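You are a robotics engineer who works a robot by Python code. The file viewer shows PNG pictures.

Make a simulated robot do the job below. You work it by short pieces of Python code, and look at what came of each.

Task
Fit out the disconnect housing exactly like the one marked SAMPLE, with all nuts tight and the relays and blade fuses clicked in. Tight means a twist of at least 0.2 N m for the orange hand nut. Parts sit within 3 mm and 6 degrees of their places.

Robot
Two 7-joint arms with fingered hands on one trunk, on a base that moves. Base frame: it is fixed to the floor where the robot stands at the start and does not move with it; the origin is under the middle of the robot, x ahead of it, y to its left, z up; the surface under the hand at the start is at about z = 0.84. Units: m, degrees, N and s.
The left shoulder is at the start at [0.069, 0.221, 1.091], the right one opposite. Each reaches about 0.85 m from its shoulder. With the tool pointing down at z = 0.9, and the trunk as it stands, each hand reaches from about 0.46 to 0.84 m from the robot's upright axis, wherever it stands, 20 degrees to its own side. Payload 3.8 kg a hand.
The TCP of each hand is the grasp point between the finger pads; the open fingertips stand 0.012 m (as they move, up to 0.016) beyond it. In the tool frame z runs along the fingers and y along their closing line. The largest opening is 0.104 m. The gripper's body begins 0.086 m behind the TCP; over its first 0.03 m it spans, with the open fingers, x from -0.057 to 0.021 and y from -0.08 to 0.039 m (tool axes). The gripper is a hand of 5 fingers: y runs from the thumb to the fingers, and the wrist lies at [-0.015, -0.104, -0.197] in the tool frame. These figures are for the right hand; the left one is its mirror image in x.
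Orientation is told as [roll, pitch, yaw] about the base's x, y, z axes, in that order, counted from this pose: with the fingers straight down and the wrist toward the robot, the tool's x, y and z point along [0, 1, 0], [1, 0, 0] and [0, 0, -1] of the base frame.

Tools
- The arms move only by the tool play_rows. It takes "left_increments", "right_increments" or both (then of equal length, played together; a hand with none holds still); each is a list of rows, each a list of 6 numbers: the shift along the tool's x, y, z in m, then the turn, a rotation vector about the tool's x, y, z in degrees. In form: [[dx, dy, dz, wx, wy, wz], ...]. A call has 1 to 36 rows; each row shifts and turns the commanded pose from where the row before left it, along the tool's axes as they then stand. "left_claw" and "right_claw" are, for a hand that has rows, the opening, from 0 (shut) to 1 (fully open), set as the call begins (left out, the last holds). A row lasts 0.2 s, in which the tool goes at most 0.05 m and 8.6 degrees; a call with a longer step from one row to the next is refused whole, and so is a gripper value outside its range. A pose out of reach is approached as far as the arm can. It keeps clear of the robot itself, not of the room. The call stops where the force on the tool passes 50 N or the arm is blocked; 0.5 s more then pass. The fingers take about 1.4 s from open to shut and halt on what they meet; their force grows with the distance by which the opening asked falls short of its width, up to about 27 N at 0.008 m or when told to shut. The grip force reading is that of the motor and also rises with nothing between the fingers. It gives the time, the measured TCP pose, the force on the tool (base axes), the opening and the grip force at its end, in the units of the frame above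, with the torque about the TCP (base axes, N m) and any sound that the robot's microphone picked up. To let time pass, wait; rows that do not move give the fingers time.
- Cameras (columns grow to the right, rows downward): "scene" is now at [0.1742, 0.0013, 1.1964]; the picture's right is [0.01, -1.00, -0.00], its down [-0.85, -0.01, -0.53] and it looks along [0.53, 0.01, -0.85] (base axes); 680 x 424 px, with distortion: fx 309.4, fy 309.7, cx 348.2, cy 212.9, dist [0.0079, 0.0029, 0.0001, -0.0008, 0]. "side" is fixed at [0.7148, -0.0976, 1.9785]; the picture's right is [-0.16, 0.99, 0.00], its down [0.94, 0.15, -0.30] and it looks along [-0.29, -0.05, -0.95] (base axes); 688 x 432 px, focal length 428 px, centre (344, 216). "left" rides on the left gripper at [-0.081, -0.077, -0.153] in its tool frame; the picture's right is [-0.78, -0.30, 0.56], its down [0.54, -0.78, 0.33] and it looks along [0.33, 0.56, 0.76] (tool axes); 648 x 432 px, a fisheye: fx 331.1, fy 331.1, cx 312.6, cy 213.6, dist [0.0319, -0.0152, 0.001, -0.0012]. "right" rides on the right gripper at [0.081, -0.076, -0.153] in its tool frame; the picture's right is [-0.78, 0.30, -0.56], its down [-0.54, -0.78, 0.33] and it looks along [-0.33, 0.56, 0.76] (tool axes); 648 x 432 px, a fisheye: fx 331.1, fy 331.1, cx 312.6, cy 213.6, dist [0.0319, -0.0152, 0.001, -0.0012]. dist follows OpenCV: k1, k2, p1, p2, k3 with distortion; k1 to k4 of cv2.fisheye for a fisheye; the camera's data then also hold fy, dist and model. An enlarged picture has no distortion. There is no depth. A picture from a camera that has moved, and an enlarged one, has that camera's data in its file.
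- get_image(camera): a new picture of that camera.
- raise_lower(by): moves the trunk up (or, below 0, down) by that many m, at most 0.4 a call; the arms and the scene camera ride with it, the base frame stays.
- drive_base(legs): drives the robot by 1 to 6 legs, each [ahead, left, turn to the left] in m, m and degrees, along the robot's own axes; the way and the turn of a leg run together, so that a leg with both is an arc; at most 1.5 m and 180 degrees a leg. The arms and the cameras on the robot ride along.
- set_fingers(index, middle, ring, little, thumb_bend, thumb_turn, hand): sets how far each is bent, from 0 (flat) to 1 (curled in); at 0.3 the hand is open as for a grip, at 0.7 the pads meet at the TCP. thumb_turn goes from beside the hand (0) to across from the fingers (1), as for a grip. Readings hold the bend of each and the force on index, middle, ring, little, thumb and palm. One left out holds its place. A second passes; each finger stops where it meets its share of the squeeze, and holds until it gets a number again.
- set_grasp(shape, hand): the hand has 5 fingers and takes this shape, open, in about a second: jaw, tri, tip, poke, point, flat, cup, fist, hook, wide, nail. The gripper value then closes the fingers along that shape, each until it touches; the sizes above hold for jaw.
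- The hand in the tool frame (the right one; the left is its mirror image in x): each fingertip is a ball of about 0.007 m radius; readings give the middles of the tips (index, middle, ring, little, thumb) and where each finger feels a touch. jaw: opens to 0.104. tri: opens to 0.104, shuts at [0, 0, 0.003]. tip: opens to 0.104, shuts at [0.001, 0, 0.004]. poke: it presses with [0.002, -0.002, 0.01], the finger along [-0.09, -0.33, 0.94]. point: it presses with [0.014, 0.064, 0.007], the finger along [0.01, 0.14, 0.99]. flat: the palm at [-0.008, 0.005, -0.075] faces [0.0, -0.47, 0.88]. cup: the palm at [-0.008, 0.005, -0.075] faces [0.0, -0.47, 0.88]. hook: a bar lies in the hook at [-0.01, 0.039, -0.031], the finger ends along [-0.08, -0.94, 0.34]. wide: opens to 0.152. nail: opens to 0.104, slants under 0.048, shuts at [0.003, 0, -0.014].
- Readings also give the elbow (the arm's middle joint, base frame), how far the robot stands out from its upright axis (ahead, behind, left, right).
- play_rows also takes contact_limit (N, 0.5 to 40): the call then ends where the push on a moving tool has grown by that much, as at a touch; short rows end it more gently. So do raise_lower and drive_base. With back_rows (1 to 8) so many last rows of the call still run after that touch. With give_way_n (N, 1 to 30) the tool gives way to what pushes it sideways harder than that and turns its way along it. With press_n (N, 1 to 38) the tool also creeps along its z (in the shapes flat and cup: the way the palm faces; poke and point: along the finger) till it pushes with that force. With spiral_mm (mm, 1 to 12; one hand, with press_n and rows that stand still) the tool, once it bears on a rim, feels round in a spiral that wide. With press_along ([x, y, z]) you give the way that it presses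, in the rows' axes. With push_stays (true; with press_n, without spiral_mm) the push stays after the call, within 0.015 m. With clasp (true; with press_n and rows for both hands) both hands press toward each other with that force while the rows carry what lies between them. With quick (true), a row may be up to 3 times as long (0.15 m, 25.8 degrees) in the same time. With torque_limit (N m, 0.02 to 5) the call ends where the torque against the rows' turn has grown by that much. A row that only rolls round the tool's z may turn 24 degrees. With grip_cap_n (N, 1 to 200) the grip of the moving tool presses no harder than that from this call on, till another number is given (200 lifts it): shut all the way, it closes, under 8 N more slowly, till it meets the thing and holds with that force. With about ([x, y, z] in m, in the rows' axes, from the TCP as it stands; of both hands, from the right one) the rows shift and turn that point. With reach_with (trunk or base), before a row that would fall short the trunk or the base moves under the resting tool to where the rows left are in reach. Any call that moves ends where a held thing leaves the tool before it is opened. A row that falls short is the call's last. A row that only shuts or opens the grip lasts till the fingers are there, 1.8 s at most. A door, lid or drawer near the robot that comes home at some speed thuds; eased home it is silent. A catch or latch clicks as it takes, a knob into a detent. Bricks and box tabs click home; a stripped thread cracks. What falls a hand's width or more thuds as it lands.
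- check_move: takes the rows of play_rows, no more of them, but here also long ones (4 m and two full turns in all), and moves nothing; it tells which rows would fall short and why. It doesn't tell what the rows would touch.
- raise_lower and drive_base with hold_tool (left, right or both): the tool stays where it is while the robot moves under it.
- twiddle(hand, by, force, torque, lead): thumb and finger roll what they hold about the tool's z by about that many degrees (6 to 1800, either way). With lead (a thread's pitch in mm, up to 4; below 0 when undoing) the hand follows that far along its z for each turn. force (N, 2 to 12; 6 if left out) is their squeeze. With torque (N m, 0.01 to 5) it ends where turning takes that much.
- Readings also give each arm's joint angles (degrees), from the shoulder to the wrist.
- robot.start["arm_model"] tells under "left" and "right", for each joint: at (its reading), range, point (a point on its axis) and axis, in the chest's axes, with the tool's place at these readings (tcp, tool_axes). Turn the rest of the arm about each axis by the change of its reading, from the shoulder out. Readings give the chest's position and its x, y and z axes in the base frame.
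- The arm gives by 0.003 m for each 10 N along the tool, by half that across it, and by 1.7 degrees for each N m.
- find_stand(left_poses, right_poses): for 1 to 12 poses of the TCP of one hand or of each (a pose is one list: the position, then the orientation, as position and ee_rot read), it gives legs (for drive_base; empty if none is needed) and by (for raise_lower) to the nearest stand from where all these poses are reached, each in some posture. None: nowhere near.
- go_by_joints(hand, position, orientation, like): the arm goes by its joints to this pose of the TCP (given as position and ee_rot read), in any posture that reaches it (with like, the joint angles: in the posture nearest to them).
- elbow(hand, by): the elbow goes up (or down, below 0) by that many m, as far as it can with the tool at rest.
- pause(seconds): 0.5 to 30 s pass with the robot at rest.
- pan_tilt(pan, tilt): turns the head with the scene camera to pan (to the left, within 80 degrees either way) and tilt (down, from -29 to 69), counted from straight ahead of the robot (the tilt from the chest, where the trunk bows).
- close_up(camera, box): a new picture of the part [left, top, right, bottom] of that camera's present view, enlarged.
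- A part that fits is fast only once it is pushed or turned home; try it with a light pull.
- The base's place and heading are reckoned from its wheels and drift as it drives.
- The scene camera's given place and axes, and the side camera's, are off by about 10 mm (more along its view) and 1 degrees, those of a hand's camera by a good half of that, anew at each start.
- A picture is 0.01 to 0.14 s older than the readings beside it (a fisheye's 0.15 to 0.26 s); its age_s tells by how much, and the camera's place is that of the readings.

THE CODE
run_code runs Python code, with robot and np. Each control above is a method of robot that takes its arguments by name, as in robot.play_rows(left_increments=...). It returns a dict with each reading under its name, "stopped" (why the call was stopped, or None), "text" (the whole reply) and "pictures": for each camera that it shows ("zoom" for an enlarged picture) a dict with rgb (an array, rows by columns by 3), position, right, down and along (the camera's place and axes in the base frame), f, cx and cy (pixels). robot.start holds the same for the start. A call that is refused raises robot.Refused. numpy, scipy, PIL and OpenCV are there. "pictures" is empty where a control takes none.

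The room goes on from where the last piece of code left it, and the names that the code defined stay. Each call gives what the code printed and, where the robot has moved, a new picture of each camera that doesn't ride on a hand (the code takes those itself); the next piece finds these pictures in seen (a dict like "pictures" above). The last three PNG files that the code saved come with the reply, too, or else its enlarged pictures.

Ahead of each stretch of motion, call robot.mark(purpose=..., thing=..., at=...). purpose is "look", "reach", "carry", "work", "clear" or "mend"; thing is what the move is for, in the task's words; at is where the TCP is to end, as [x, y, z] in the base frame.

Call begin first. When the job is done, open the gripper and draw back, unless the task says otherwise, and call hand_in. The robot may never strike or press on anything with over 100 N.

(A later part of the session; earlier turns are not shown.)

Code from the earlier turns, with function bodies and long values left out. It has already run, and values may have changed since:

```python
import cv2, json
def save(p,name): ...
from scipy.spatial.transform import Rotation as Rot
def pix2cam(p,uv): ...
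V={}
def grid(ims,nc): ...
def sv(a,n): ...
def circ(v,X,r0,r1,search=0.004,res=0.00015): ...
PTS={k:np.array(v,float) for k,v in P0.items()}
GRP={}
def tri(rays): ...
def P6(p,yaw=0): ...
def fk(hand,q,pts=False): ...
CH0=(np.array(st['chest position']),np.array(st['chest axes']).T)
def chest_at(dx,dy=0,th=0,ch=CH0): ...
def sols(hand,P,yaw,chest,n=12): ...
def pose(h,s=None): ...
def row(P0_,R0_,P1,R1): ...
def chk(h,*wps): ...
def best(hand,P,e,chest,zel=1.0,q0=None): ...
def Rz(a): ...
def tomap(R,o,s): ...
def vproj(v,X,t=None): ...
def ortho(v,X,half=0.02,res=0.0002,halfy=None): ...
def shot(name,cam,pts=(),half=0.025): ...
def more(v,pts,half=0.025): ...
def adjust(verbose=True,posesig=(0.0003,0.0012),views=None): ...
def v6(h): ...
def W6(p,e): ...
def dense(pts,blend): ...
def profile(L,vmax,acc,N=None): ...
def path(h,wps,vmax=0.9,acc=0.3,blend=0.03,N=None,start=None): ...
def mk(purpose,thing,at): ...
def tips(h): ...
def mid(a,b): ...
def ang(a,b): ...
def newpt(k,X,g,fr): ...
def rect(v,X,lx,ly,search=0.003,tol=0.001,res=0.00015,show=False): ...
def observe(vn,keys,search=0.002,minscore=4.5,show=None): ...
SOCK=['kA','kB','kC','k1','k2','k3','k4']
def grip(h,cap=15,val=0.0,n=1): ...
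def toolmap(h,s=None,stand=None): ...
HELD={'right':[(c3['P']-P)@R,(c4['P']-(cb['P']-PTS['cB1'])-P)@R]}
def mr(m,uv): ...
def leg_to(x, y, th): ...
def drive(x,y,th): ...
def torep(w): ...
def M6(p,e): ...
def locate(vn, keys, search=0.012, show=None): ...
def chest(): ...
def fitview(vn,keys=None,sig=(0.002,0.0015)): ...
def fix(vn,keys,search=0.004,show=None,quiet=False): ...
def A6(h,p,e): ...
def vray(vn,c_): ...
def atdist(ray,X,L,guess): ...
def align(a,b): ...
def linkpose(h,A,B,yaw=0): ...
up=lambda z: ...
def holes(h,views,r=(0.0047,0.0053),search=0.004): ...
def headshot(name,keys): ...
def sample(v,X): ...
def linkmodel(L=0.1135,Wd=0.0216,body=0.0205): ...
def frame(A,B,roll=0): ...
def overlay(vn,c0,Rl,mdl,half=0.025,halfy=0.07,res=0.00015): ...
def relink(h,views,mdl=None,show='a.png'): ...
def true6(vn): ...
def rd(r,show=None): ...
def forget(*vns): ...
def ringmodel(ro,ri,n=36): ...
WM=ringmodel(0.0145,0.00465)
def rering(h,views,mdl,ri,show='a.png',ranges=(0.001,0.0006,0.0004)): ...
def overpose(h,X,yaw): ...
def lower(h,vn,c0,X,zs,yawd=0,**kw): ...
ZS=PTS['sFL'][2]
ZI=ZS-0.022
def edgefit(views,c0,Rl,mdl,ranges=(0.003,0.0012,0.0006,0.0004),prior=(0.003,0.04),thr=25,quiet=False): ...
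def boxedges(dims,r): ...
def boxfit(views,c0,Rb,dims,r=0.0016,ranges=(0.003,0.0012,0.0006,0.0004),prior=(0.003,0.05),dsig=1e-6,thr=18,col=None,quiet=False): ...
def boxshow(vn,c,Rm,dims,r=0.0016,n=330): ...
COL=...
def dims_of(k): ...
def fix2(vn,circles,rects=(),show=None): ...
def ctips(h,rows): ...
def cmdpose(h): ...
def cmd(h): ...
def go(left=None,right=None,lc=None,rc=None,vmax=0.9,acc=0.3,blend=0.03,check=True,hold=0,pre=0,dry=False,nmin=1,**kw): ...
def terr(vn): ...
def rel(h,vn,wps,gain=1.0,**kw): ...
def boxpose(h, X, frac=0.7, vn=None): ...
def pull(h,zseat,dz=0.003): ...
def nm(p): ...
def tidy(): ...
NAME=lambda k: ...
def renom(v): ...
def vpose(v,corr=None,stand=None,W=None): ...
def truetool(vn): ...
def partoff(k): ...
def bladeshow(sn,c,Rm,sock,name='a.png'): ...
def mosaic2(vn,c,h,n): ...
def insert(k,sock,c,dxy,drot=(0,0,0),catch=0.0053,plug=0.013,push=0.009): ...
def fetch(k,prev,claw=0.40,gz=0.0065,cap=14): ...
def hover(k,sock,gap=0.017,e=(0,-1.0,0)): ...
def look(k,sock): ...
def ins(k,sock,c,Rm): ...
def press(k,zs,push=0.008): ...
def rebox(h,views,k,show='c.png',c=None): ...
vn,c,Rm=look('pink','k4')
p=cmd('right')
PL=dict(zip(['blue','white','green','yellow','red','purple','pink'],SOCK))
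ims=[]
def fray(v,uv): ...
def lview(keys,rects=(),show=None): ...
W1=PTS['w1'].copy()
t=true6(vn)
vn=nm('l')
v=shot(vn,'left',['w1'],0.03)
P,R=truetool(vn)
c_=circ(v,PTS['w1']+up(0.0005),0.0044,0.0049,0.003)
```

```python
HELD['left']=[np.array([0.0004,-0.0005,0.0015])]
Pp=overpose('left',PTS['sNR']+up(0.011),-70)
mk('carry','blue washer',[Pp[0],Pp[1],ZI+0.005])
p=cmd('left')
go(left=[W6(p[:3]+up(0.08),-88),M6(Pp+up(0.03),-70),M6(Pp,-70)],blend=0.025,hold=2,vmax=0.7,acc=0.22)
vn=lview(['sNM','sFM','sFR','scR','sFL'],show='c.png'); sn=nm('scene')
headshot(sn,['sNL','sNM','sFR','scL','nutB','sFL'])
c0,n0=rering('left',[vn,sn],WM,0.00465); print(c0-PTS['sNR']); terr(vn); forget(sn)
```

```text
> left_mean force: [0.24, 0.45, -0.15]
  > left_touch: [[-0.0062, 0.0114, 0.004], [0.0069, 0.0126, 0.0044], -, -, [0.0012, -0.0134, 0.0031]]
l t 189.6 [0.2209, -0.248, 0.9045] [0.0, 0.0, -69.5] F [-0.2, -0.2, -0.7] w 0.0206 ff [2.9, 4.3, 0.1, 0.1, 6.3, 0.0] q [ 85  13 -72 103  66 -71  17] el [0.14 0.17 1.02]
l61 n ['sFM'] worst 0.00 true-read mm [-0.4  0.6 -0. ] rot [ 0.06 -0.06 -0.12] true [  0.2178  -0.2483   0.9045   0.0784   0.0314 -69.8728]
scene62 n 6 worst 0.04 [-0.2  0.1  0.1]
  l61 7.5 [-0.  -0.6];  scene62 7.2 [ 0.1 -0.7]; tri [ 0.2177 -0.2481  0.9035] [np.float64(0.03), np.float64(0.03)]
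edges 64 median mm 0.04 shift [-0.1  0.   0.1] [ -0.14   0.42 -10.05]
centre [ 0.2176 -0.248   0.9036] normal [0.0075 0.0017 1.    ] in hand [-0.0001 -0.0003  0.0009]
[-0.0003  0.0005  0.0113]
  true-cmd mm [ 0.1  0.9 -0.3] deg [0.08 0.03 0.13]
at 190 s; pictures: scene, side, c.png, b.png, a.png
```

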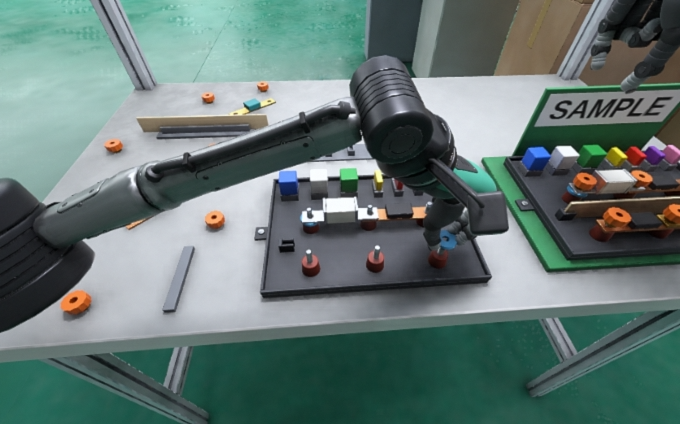

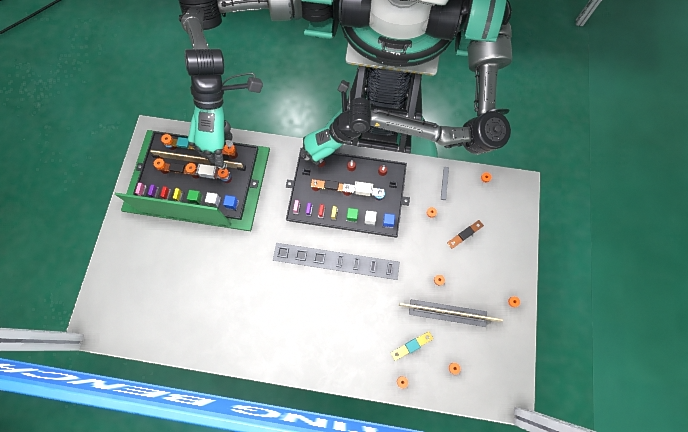

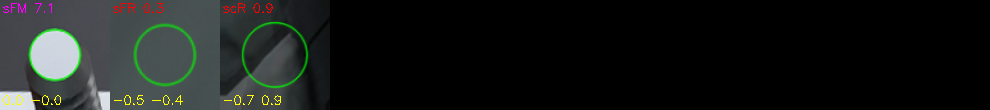

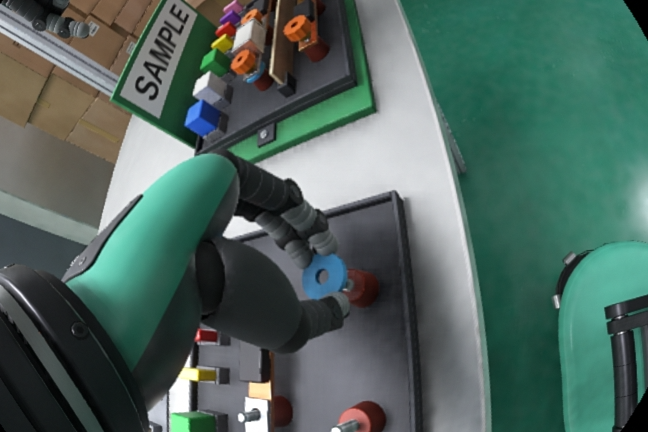

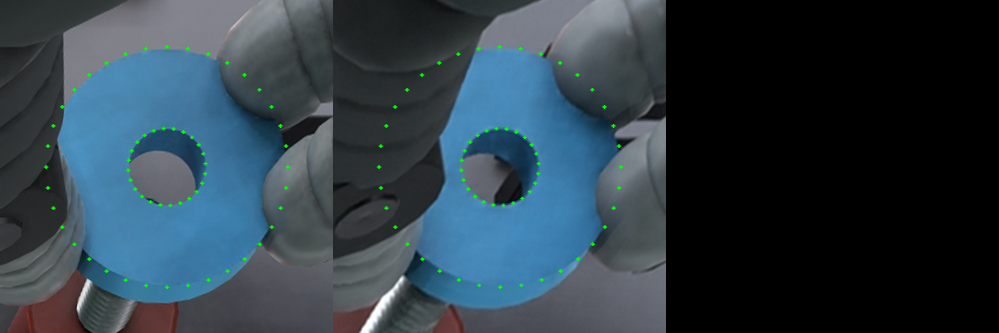

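```python
r=lower('left',vn,c0,PTS['sNR'],[ZS+0.006,ZI+0.0025],hold=1); forget(vn)
vn=nm('l'); v=shot(vn,'left',[PTS['sNR']-up(0.015)],0.03); sv(v['tiles'][-1]['rgb'],'a.png')
```

```text
true-cmd mm [ 0.1  0.9 -0.3] deg [0.08 0.03 0.13]
STOPPED: stopped in row 4 (left hand): the force on the tool changed by as much as was asked; the commanded pose now lies on the row's line, as far along as the tool got
  > left_touch: [[-0.0074, 0.0112, 0.0025], [0.0067, 0.012, 0.0043], -, -, [0.0006, -0.014, 0.0034]]
l t 190.9 [0.2215, -0.2478, 0.8973] [0.1, 0.0, -69.5] F [0.9, -0.2, 1.1] w 0.0205 ff [2.7, 5.0, 0.0, 0.1, 6.9, 0.1] q [ 84  13 -73 103  65 -70  16] el [0.15 0.17 1.01]
at 191 s; pictures: scene, side, a.png
```

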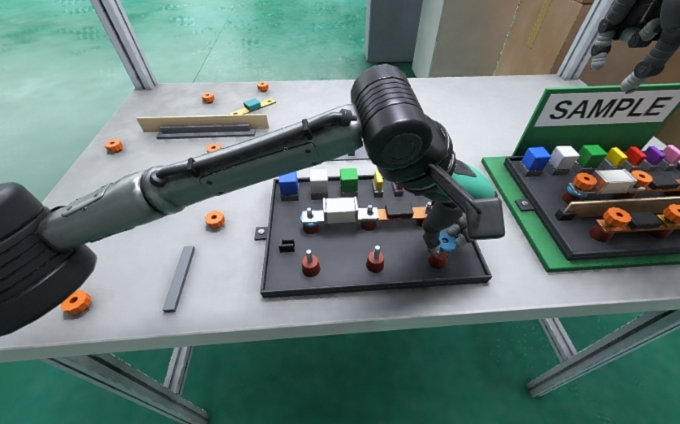

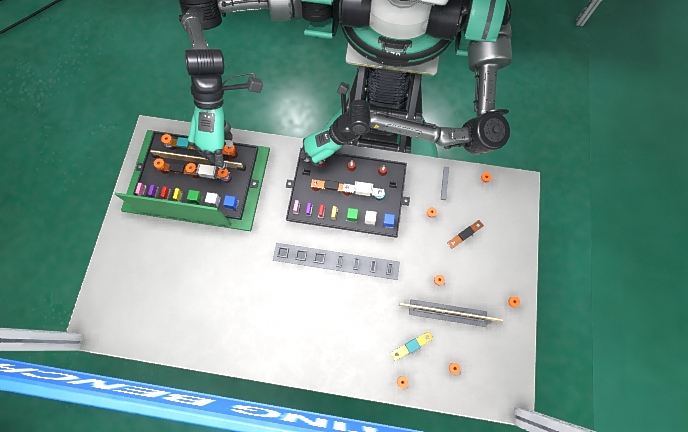

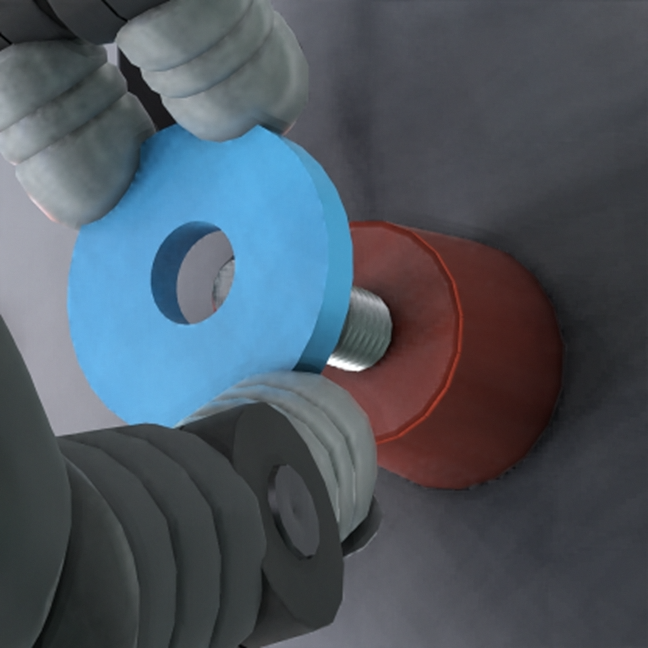

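```python
for k in ['FL','FM','FR','NL','NM','NR']: newpt('i'+k,np.r_[PTS['s'+k][:2],ZI],'ins',(0.0102,0.0108)); GRP.pop('i'+k)
vn=lview(['sNM','sFM','iNM','iNR'],show='c.png'); sn=nm('scene')
headshot(sn,['sNL','sNM','sFR','scL','nutB','sFL']); terr(vn)
c0,n0=rering('left',[vn,sn],WM,0.00465); print(c0-PTS['sNR']); forget(sn)
ims=[]
for n_ in (vn,sn):
    m=mosaic2(n_,PTS['sNR'],0.022,500); im=m['rgb']; an=np.linspace(0,6.28,40); cc=np.c_[np.cos(an),np.sin(an),0*an]
    for X,r_,col in((PTS['sNR'],0.0032,(0,255,0)),(PTS['iNR'],0.0105,(255,255,0)),(PTS['iNR'],0.004,(255,255,0))):
        for u in m['proj'](X+r_*cc): cv2.circle(im,(int(u[0]*16),int(u[1]*16)),18,col,-1,cv2.LINE_AA,4)
    ims.append(im)
sv(grid(ims,2),'b.png'); print(V[vn]['full']['age_s'],cmd('left'))
```

```text
l64 n ['sFM', 'sNM'] worst 0.00 true-read mm [ 0.2 -0.9  0.6] rot [ 0.07  0.06 -0.11] true [  0.2191  -0.2496   0.8979   0.0703   0.0819 -69.8639]
scene65 n 6 worst 0.04 [-0.2  0.  -0. ]
  true-cmd mm [ 0.8 -0.   0.9] deg [0.01 0.15 0.15]
  l64 7.4 [ 0.9 -0.2];  scene65 7.3 [0.6 0. ]; tri [ 0.2207 -0.25    0.8955] [np.float64(0.08), np.float64(0.08)]
edges 66 median mm 0.07 shift [ 0.  -0.  -0.1] [ 1.5   2.72 -0.01]
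centre [ 0.2208 -0.2501  0.8954] normal [ 0.0475 -0.0261  0.9985] in hand [0.0014 0.001  0.0025]
[ 0.0029 -0.0015  0.0031]
0.198 [  0.221   -0.2487   0.897    0.0573  -0.0716 -69.7624]
at 191 s; pictures: scene, side, c.png, a.png, b.png
```

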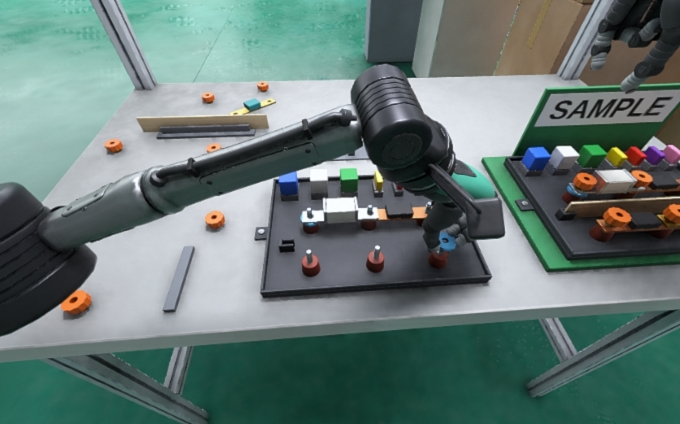

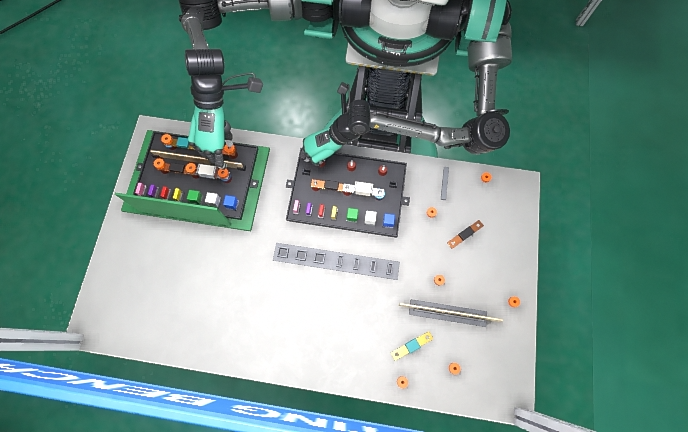

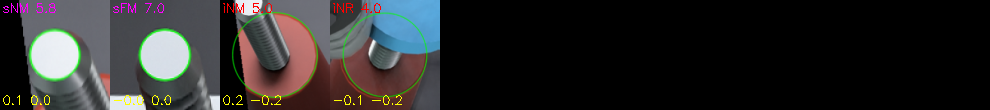

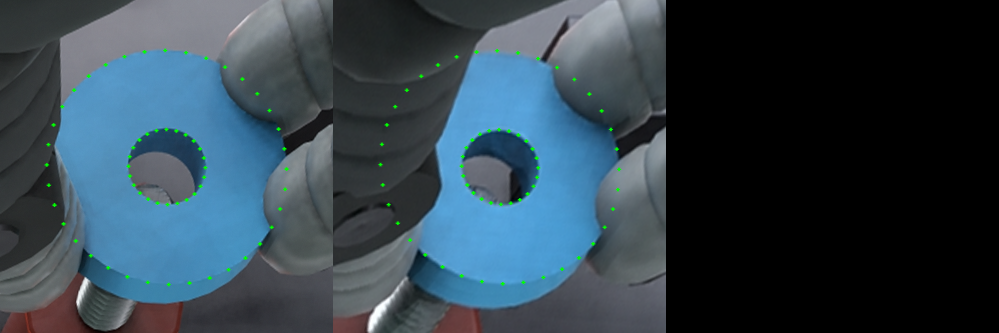

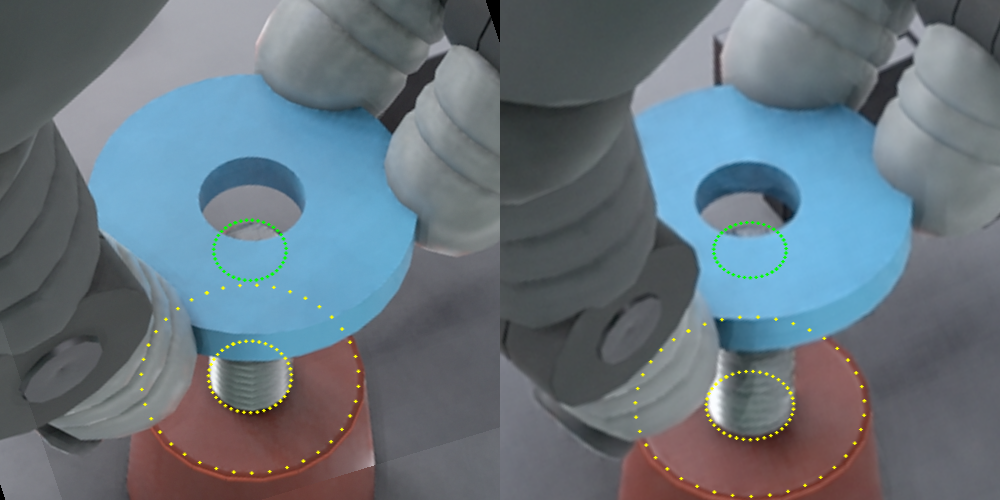

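```python
mk('mend','blue washer',[0.218,-0.247,ZI+0.005])
p=cmd('left'); a=p+[-0.0028,0.0014,0.001,0,0,0]; b=a.copy(); b[2]=p[2]-(0.8954-ZI-0.0025)
r=go(left=[p+[0,0,0.001,0,0,0],a,b],vmax=0.1,acc=0.05,blend=0.0005,contact_limit=3,hold=1); forget(vn)
vn=nm('l'); v=shot(vn,'left',[PTS['sNR']-up(0.015)],0.03); sv(v['tiles'][-1]['rgb'],'a.png')
```

```text
> left_touch: [[-0.0059, 0.0114, 0.0036], [0.0079, 0.0122, 0.0043], -, -, [0.0025, -0.0142, 0.0028]]
l t 193.2 [0.2185, -0.2487, 0.8751] [0.1, -0.1, -69.6] F [0.6, -0.2, 2.0] w 0.0214 ff [3.6, 5.9, 0.0, 0.0, 8.6, 0.0] q [ 82  14 -74 104  63 -69  17] el [0.14 0.17 1.  ]
at 193 s; pictures: scene, side, a.png
```

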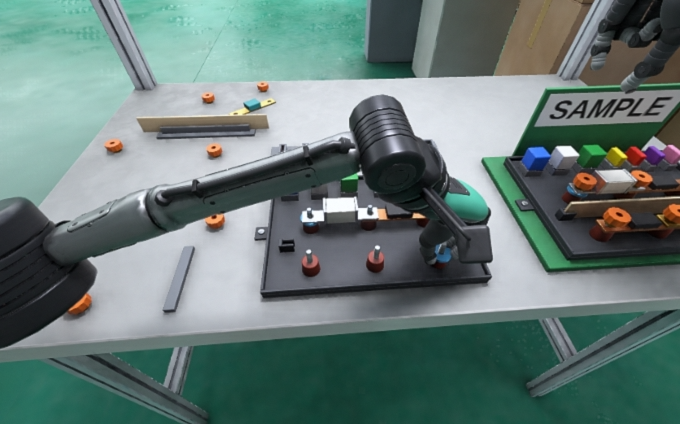

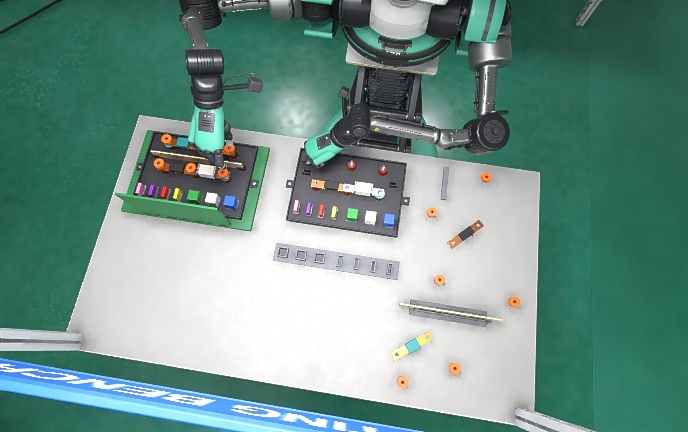

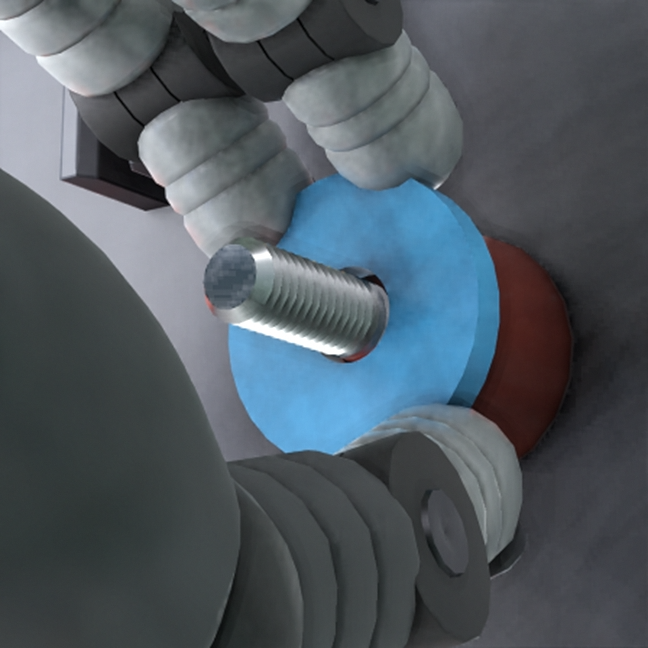

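```python
c=mid('cA1','cA2'); yw=ang('cA1','cA2')+90; print(c,yw); ZT=0.841
p=cmd('left'); mk('clear','blue washer',p[:3]+up(0.05))
go(left=[W6(p[:3]+up(0.05),p[3:])],lc=0.40,pre=2,acc=0.25)
mk('reach','copper link',[c[0],c[1],ZT+0.014])
go(left=[M6([0.27,-0.05,0.95],-20),M6([c[0],c[1],ZT+0.075],yw),M6([c[0],c[1],ZT+0.035],yw)],blend=0.03,hold=2,acc=0.25,lc=0.36)
vn=lview(['cA1','cA2','nutB','nutC','scL','sFL'],['kA'],show='a.png'); terr(vn)
```

```text
[0.3635 0.1808 0.8442] 43.824128104706716
l t 195.8 [0.2183, -0.2474, 0.9262] [0.1, 0.0, -69.5] F [-0.6, 0.5, -0.3] w 0.0417 ff [0.1, 0.0, 0.0, 0.0, 0.1, 0.0] q [ 86  12 -70 104  67 -74  17] el [0.15 0.16 1.02]
  > left_mean force: [0.02, -0.05, -0.12]
l t 200.5 [0.3643, 0.183, 0.8774] [-0.1, 0.3, 44.2] F [-0.3, 0.0, -1.0] w 0.0385 ff [0.0, 0.0, 0.0, 0.0, 0.0, 0.1] q [  78   54  -64  108   41 -100   88] el [0.05 0.35 1.03]
l67 n ['cA2', 'nutB', 'nutC'] worst 0.17 true-read mm [-1.2 -0.6  0.4] rot [ 0.28  0.09 -0.31] true [ 0.3624  0.1809  0.8778  0.1663  0.1759 43.641 ]
  true-cmd mm [-1.1  0.   1.8] deg [ 0.17  0.18 -0.18]
at 200 s; pictures: scene, side, a.png, b.png
```

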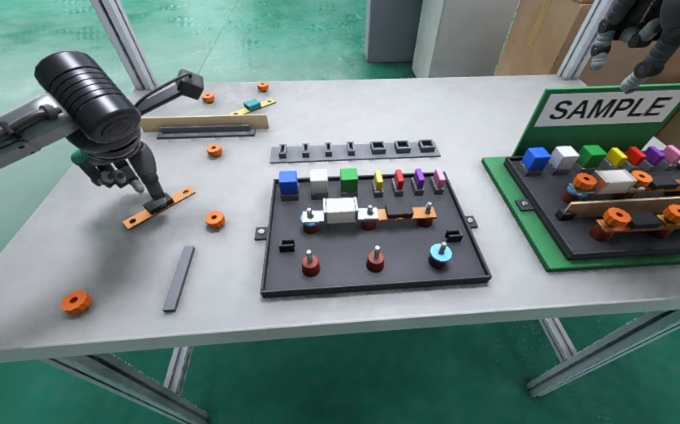

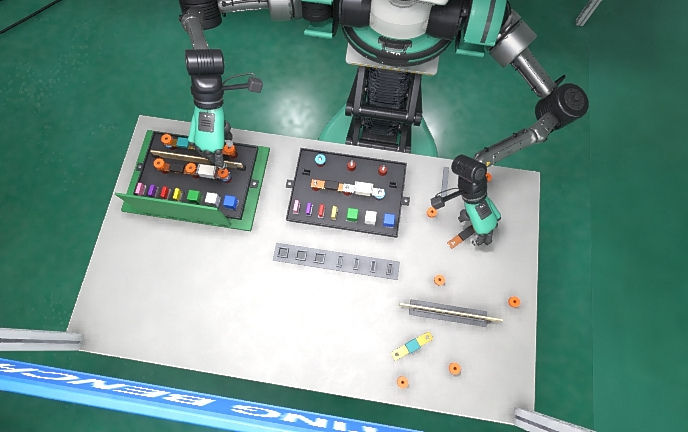

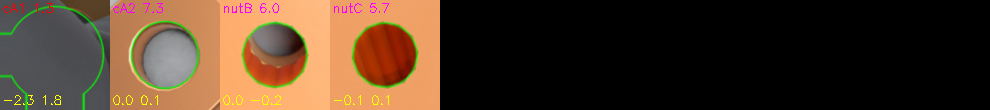

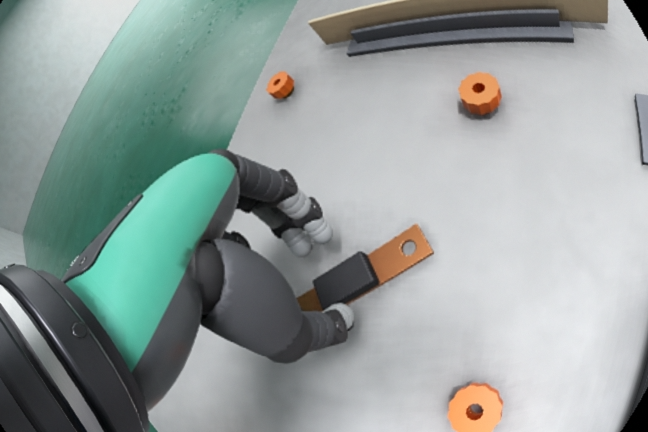

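```python
rel('left',vn,[W6([c[0],c[1],0.8545],yw)],gain=0.6,vmax=0.2,acc=0.08,hold=2); forget(vn)
vn=lview(['cA2','nutB','nutC','nutD']); terr(vn); t=true6(vn); forget(vn)
assert 0.8536<t[2]<0.8553, t
grip('left',15)
```

```text
true-cmd mm [-1.1  0.   1.8] deg [ 0.17  0.18 -0.18]
  > left_mean force: [0.16, 0.1, 0.36]
l t 201.9 [0.3639, 0.1831, 0.855] [-0.1, 0.3, 44.3] F [0.2, -0.7, -0.2] w 0.0385 ff [0.1, 0.0, 0.0, 0.0, 0.1, 0.0] q [ 76  54 -65 108  39 -98  89] el [0.05 0.35 1.02]
l68 n ['cA2', 'nutB', 'nutC', 'nutD'] worst 0.10 true-read mm [-1.4 -1.5  0. ] rot [ 0.18  0.02 -0.03] true [ 0.3617  0.1801  0.855   0.0454  0.1851 44.0152]
  true-cmd mm [-2.4 -0.7  1.6] deg [0.15 0.29 0.08]
  > left_mean force: [0.15, 0.33, 0.18]
  > left_touch: [[-0.0093, 0.0111, 0.0035], [0.0097, 0.0114, 0.0033], -, -, [0.0, -0.0125, 0.0029]]
l t 203.6 [0.3641, 0.1832, 0.8547] [-0.1, 0.2, 44.3] F [-0.3, 0.5, -0.7] w 0.019 ff [6.6, 7.4, 0.0, 0.0, 13.9, 0.0] q [ 76  54 -65 108  39 -98  89] el [0.05 0.35 1.02]
[[-0.0094, 0.0161, 0.0041], [0.0089, 0.0156, 0.0043], [-0.0006, -0.0179, 0.0016]] 15.6
at 204 s; pictures: scene, side, b.png
```

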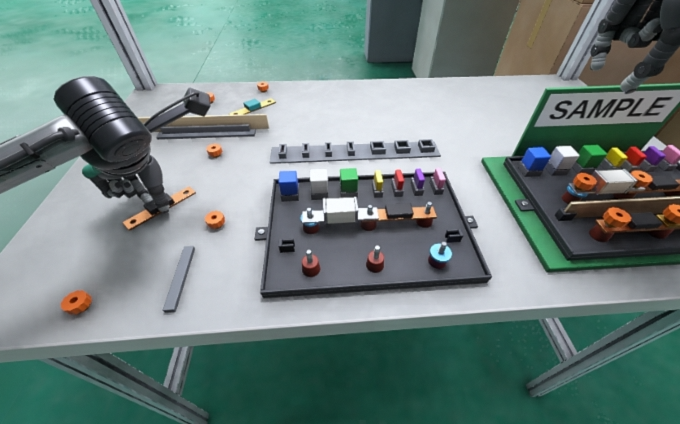

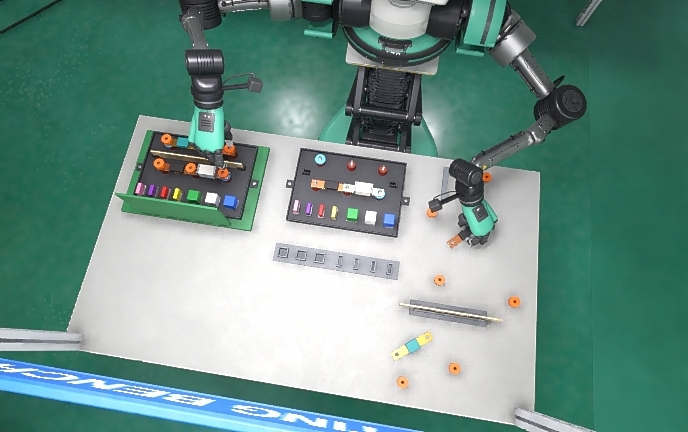

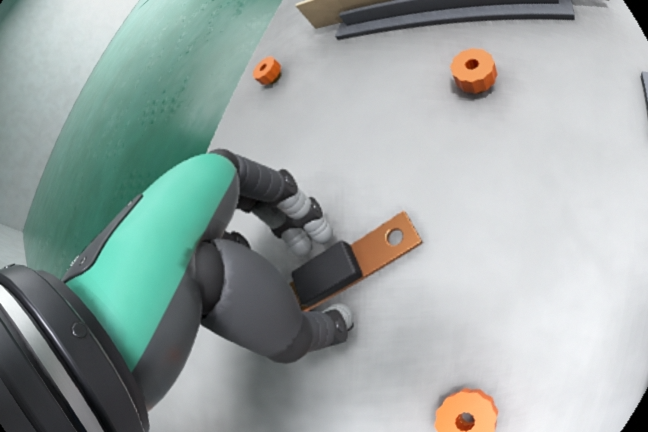

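```python
vn=lview(['nutB','nutC','nutD']); sn=nm('scene'); dn=nm('side'); headshot(sn,['sNL','sNM','sFR','scL','nutB','nutA']); shot(dn,'side')
P,R=truetool(vn); HELD['left']=[(PTS['cA2']-P)@R,(PTS['cA1']-P)@R]
A_,B_=relink('left',[vn,sn,dn],show=None); forget(vn,sn)
Pp,e=linkpose('left',PTS['sNM']+up(0.012),PTS['sNL']+up(0.012)); print(Pp,e)
mk('carry','copper link',[Pp[0],Pp[1],ZI+0.013])
p=cmd('left')
go(left=[W6(p[:3]+up(0.085),p[3:]),M6(Pp+up(0.03),e),M6(Pp,e)],blend=0.025,hold=2,vmax=0.7,acc=0.22)
vn=lview(['sNR','sFR','sFM','scR','sFL'],['k4','k3'],show='c.png'); terr(vn); sn=nm('scene'); dn=nm('side')
headshot(sn,['sFL','sFR','scL','nutB','sNR','nutA']); shot(dn,'side')
A_,B_=relink('left',[vn,sn,dn]); print(A_-PTS['sNM'],B_-PTS['sNL']); forget(sn)
```

```text
l69 n ['nutB', 'nutC', 'nutD'] worst 0.03 true-read mm [-1.4 -1.6  0.3] rot [ 0.13  0.11 -0.05] true [ 0.3619  0.1801  0.855   0.071   0.1857 43.9994]
scene70 n 6 worst 0.06 [-0.1  0.  -0.1]
edges 171 median mm 0.07 shift [-1.1 -0.9  0.1] [-0.56  0.87  0.34]
holes [0.3937 0.1477 0.8441] [0.331  0.2122 0.8444] roll 1.0 in hand [array([-0.0455,  0.0004,  0.0109]), array([0.0445, 0.0001, 0.0107])]
[ 0.2177 -0.1131  0.9151] [-0.1274 -0.0001 -0.2111]
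  > left_mean force: [0.13, -0.16, -0.88]
  > left_touch: [[-0.009, 0.0114, 0.0033], [0.0095, 0.0108, 0.0042], -, -, [-0.0005, -0.0118, 0.0035]]
l t 207.4 [0.2203, -0.1121, 0.9157] [-0.3, 0.2, 0.0] F [-0.4, 0.4, -0.6] w 0.0179 ff [6.8, 6.7, 0.1, 0.1, 13.5, 0.0] q [  97   25  -83  125   53 -101   94] el [0.14 0.23 1.07]
l72 n ['sNR', 'sFR', 'sFM', 'scR', 'k4'] worst 0.10 true-read mm [-1.2 -0.3 -0.6] rot [ 0.09 -0.2  -0.04] true [ 0.2171 -0.1132  0.9151 -0.2075  0.0036 -0.2885]
  true-cmd mm [-0.6 -0.1  0. ] deg [-0.08  0.   -0.08]
scene73 n 5 worst 0.03 [-0.1 -0.2  0.1]
edges 217 median mm 0.09 shift [-0.5  0.  -0.6] [ 0.27  1.53 -0.16]
holes [ 0.2166 -0.1587  0.9036] [ 0.2171 -0.0687  0.9039] roll 1.5 in hand [array([-0.0454, -0.0002,  0.0117]), array([ 0.0446, -0.0002,  0.0111])]
[-0.0013 -0.0001  0.0113] [-0.0009 -0.0001  0.0115]
at 207 s; pictures: scene, side, c.png, b.png, a.png
```

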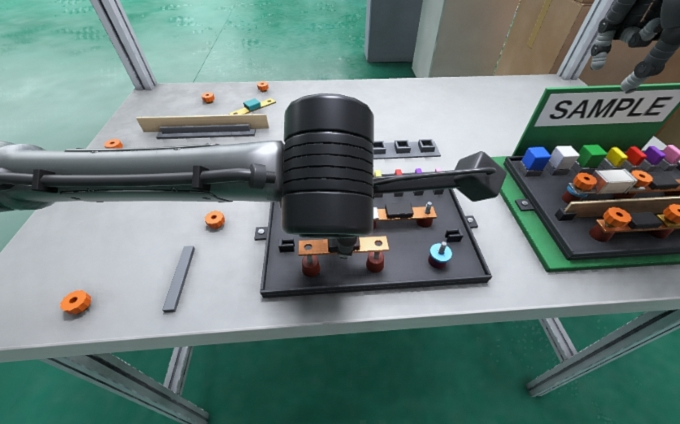

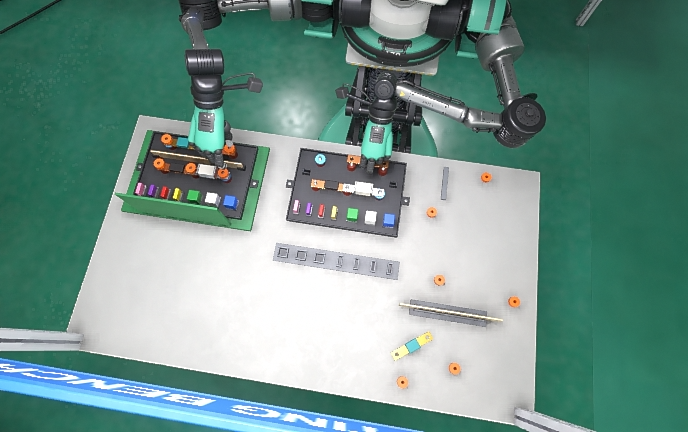

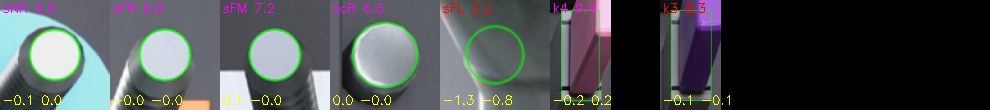

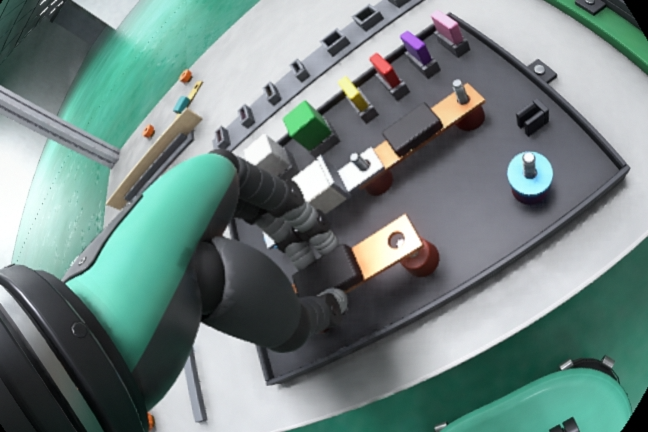

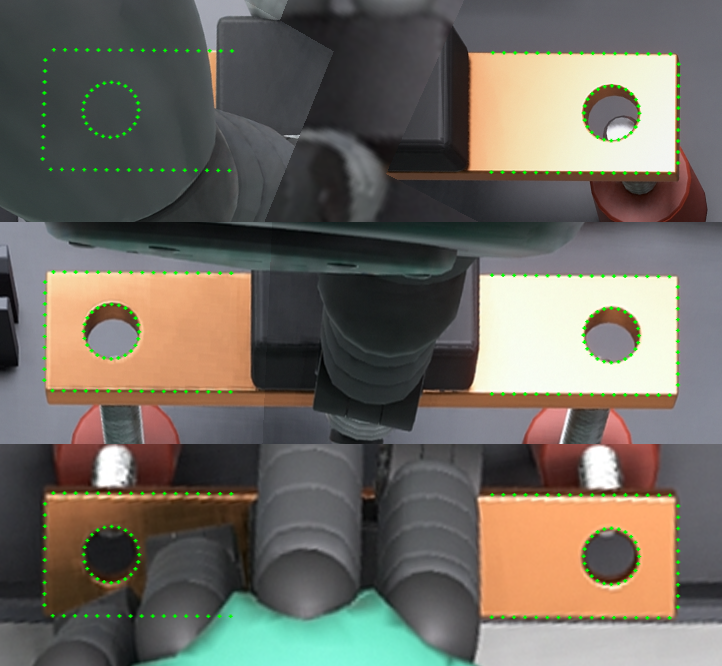

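```python
Pp,e=linkpose('left',PTS['sNM']+up(0.006),PTS['sNL']+up(0.006)); Pq=Pp+up(ZI+0.0035-0.002-(ZS+0.006)); print(Pp,e,Pq)
r=rel('left',vn,[W6(Pp,e),W6(Pq,e)],gain=0.8,vmax=0.12,acc=0.06,blend=0.002,contact_limit=4,hold=1); forget(vn)
vn=lview(['sNR','sFR','sFM','scR','sNM']); sn=nm('scene'); dn=nm('side')
headshot(sn,['sFL','sFR','scL','nutB','sNR','nutA']); shot(dn,'side')
A_,B_=relink('left',[vn,sn,dn]); print(A_-PTS['sNM'],B_-PTS['sNL']); forget(sn,vn)
```

```text
[ 0.2182 -0.1131  0.9097] [-0.3883  0.0002 -0.0448] [ 0.2182 -0.1131  0.8832]
  true-cmd mm [-0.6 -0.1  0. ] deg [-0.08  0.   -0.08]
  > left_touch: [[-0.0093, 0.0106, 0.0043], [0.0082, 0.0112, 0.0047], -, -, [-0.0004, -0.0117, 0.003]]
l t 209.4 [0.2207, -0.1122, 0.8848] [-0.3, 0.1, 0.0] F [2.3, -0.5, 1.3] w 0.0179 ff [7.8, 7.2, 0.1, 0.0, 13.2, 0.0] q [ 94  26 -86 126  48 -99  95] el [0.14 0.23 1.06]
l75 n ['sNR', 'sFR', 'sFM', 'scR', 'sNM'] worst 0.06 true-read mm [-1.4 -0.1  0.5] rot [ 0.06 -0.05  0.03] true [ 0.2173 -0.1132  0.8853 -0.2384  0.0492 -0.2233]
scene76 n 2 worst 0.00 [-0.1 -0.1  0.1]
edges 123 median mm 0.13 shift [-0.1  0.2 -0.3] [-0.01 -0.14  0.52]
holes [ 0.2172 -0.1585  0.8735] [ 0.2167 -0.0685  0.8737] roll -0.1 in hand [array([-0.0452,  0.0001,  0.012 ]), array([ 0.0448, -0.0007,  0.0114])]
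[-0.0007  0.0001 -0.0188] [-0.0013  0.0002 -0.0186]
at 209 s; pictures: scene, side, b.png, a.png
```

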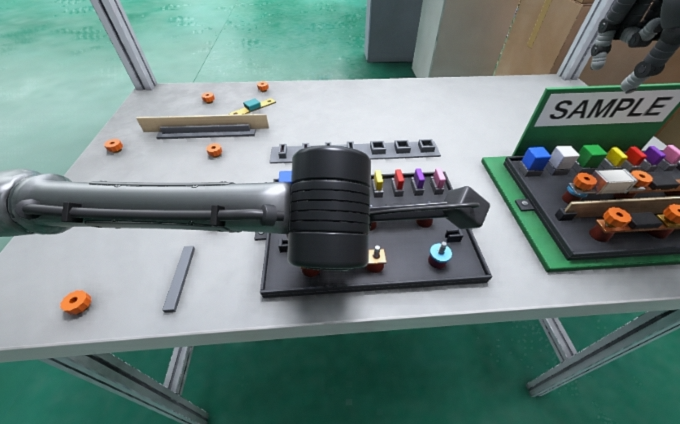

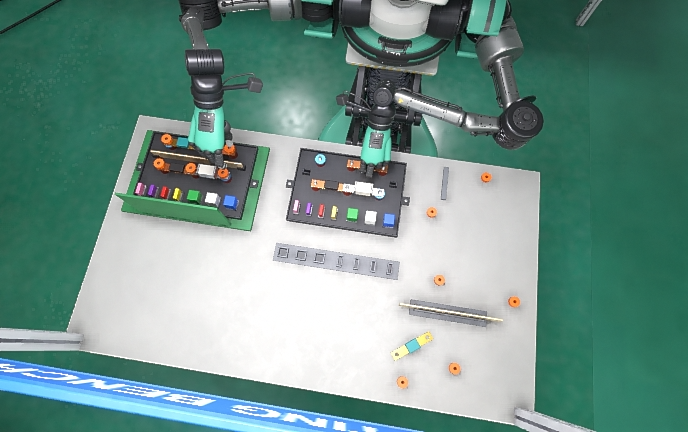

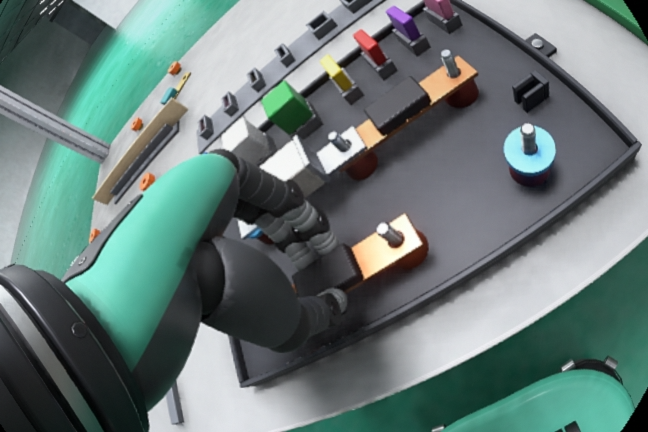

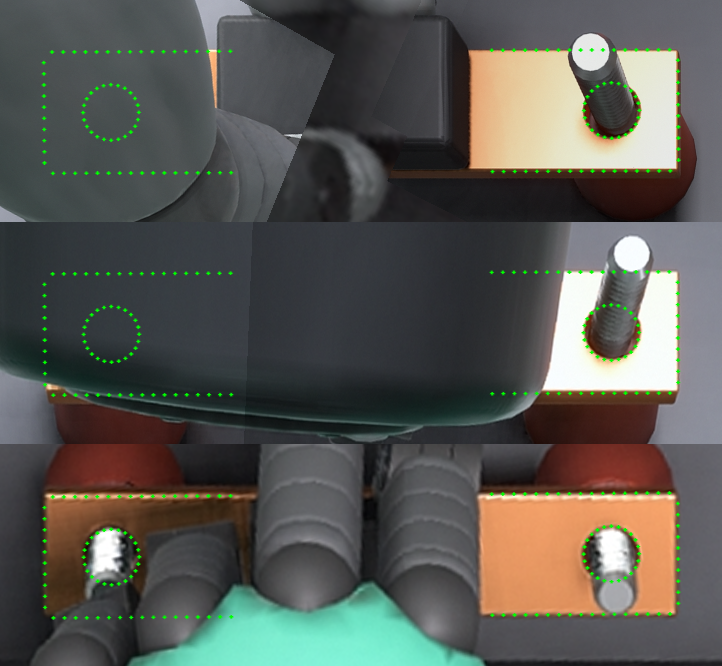

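```python
ops=[('nutF',[.768,.052,.852],-10),('nutFh',[.768,.052,.90],-10),('nutE',[.716,.176,.852],0),('teal',[.679,.068,.855],36.6),('FM0',[.293,-.158,.91],0),('FM-15',[.293,-.158,.91],-15),('FM+10',[.293,-.158,.89],10),('FR-30',[.293,-.248,.91],-30),('FR0',[.293,-.248,.91],0),('NMR',[.218,-.203,.91],0),('div',[.255,-.158,.92],0)]
ch0=(np.array([0.03,0.0014,1.1]),CH0[1])
for b in [(-0.06,-0.04,-20),(-0.06,-0.06,-25),(-0.08,-0.03,-30),(-0.10,-0.02,-40),(-0.04,-0.1,-15),(-0.02,-0.12,-10)]:
    ch=chest_at(*b,ch=ch0); print(b,[(n,int(best('left',P_,y,ch)[1])) for n,P_,y in ops])
print(robot.find_stand(left_poses=[P6([.768,.052,.86],-10),P6([.716,.176,.86],0),P6([.679,.068,.855],36.6),P6([.293,-.158,.91],-5),P6([.293,-.248,.91],-30)])['text'])
```

```text
(-0.06, -0.04, -20) [('nutF', 45), ('nutFh', 46), ('nutE', 47), ('teal', 24), ('FM0', 12), ('FM-15', 7), ('FM+10', 15), ('FR-30', 21), ('FR0', -94), ('NMR', 17), ('div', 9)]
(-0.06, -0.06, -25) [('nutF', 50), ('nutFh', 45), ('nutE', 47), ('teal', 24), ('FM0', 4), ('FM-15', 0), ('FM+10', 7), ('FR-30', 13), ('FR0', 22), ('NMR', 10), ('div', 2)]
(-0.08, -0.03, -30) [('nutF', 51), ('nutFh', 45), ('nutE', 47), ('teal', 24), ('FM0', 7), ('FM-15', 3), ('FM+10', 11), ('FR-30', 17), ('FR0', 24), ('NMR', 14), ('div', 5)]
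(-0.1, -0.02, -40) [('nutF', 52), ('nutFh', 44), ('nutE', 47), ('teal', 20), ('FM0', 3), ('FM-15', -14), ('FM+10', 6), ('FR-30', 12), ('FR0', 21), ('NMR', 9), ('div', 1)]
(-0.04, -0.1, -15) [('nutF', 48), ('nutFh', 46), ('nutE', 48), ('teal', 24), ('FM0', 2), ('FM-15', -21), ('FM+10', 5), ('FR-30', 11), ('FR0', 20), ('NMR', 7), ('div', 0)]
(-0.02, -0.12, -10) [('nutF', 50), ('nutFh', 46), ('nutE', 49), ('teal', 24), ('FM0', 0), ('FM-15', -46), ('FM+10', 3), ('FR-30', 9), ('FR0', 18), ('NMR', 5), ('div', -24)]
legs: [[0.225, 0.075, 0.0], [0.0, 0.0, -30.0]]
by: 0.0
at 209 s; pictures: scene, side
```

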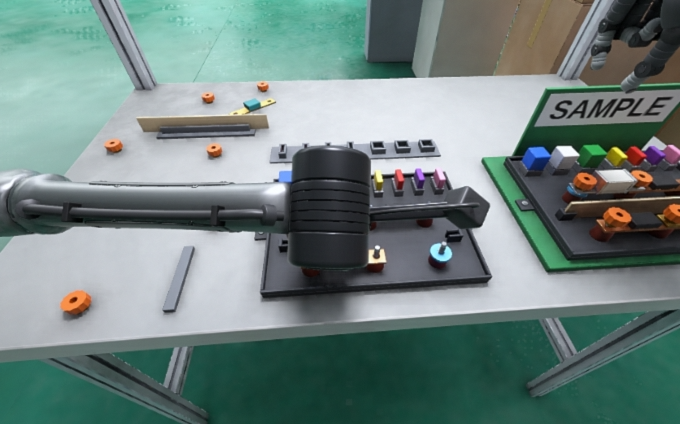

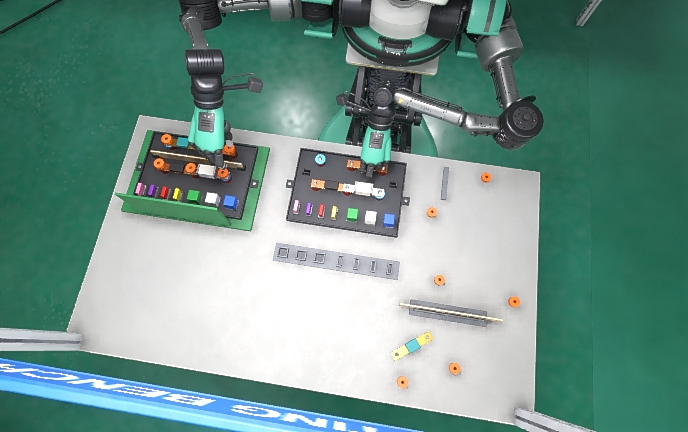

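```python
N_=PTS['nutB'].copy(); p=cmd('left'); mk('clear','copper link',p[:3]+up(0.05))
go(left=[W6(p[:3]+up(0.055),p[3:]),M6([N_[0],N_[1],0.925],-10)],lc=0.33,pre=2,acc=0.25,blend=0.02)
mk('reach','orange hand nut',[N_[0],N_[1],0.856])
rd(robot.set_grasp(shape='tip',hand='left'),['left'])
go(left=[M6([N_[0],N_[1],0.877],-10)],lc=0.42,vmax=0.2,acc=0.07,hold=2); print(tips('left'))
vn=lview(['nutB','scL','sFL','sNL','sFM','sNM'],show='a.png'); terr(vn)
m=mosaic2(vn,N_-up(0.008),0.025,600); im=m['rgb']
for z in np.arange(0,0.0181,0.002):
    u=m['proj'](N_-up(z)+np.array([-0.0087,-0.0111,0]))[0]; cv2.circle(im,(int(u[0]),int(u[1])),2,(0,255,0),-1)
sv(im,'c.png')
```

```text
l t 213.0 [0.3216, 0.083, 0.9248] [0.0, 0.0, -9.6] F [0.0, -0.4, 0.0] w 0.0346 ff [0.1, 0.0, 0.0, 0.0, 0.1, 0.0] q [ 93  62 -75 122  62 -74  51] el [0.03 0.38 1.08]
l t 213.9 [0.3215, 0.0826, 0.925] [0.1, -0.1, -9.5] F [-0.9, 1.0, -0.7] w 0.104 ff [0.0, 0.1, 0.0, 0.0, 0.1, 0.0] q [ 93  62 -75 122  62 -74  51] el [0.03 0.38 1.08]
  > left_mean force: [-0.53, 0.08, -0.11]
l t 216.1 [0.3201, 0.0821, 0.8765] [0.1, -0.1, -9.5] F [0.3, 1.2, 0.1] w 0.0428 ff [0.0, 0.0, 0.1, 0.0, 0.1, 0.0] q [ 90  63 -80 122  56 -69  54] el [0.02 0.38 1.06]
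[[-0.0006  0.0289  0.0041]
 [ 0.0088 -0.0049 -0.0465]
 [ 0.0258 -0.0065 -0.0546]
 [ 0.0364 -0.0079 -0.0619]
 [-0.0002 -0.0287  0.0031]]
l78 n ['nutB', 'scL', 'sFL', 'sFM'] worst 0.05 true-read mm [-1.1  0.6  1. ] rot [ 0.05  0.13 -0.16] true [ 0.3178  0.0814  0.8775  0.1246  0.0403 -9.9137]
  true-cmd mm [-0.9  0.2  0.5] deg [0.12 0.04 0.09]
at 216 s; pictures: scene, side, a.png, b.png, c.png
```

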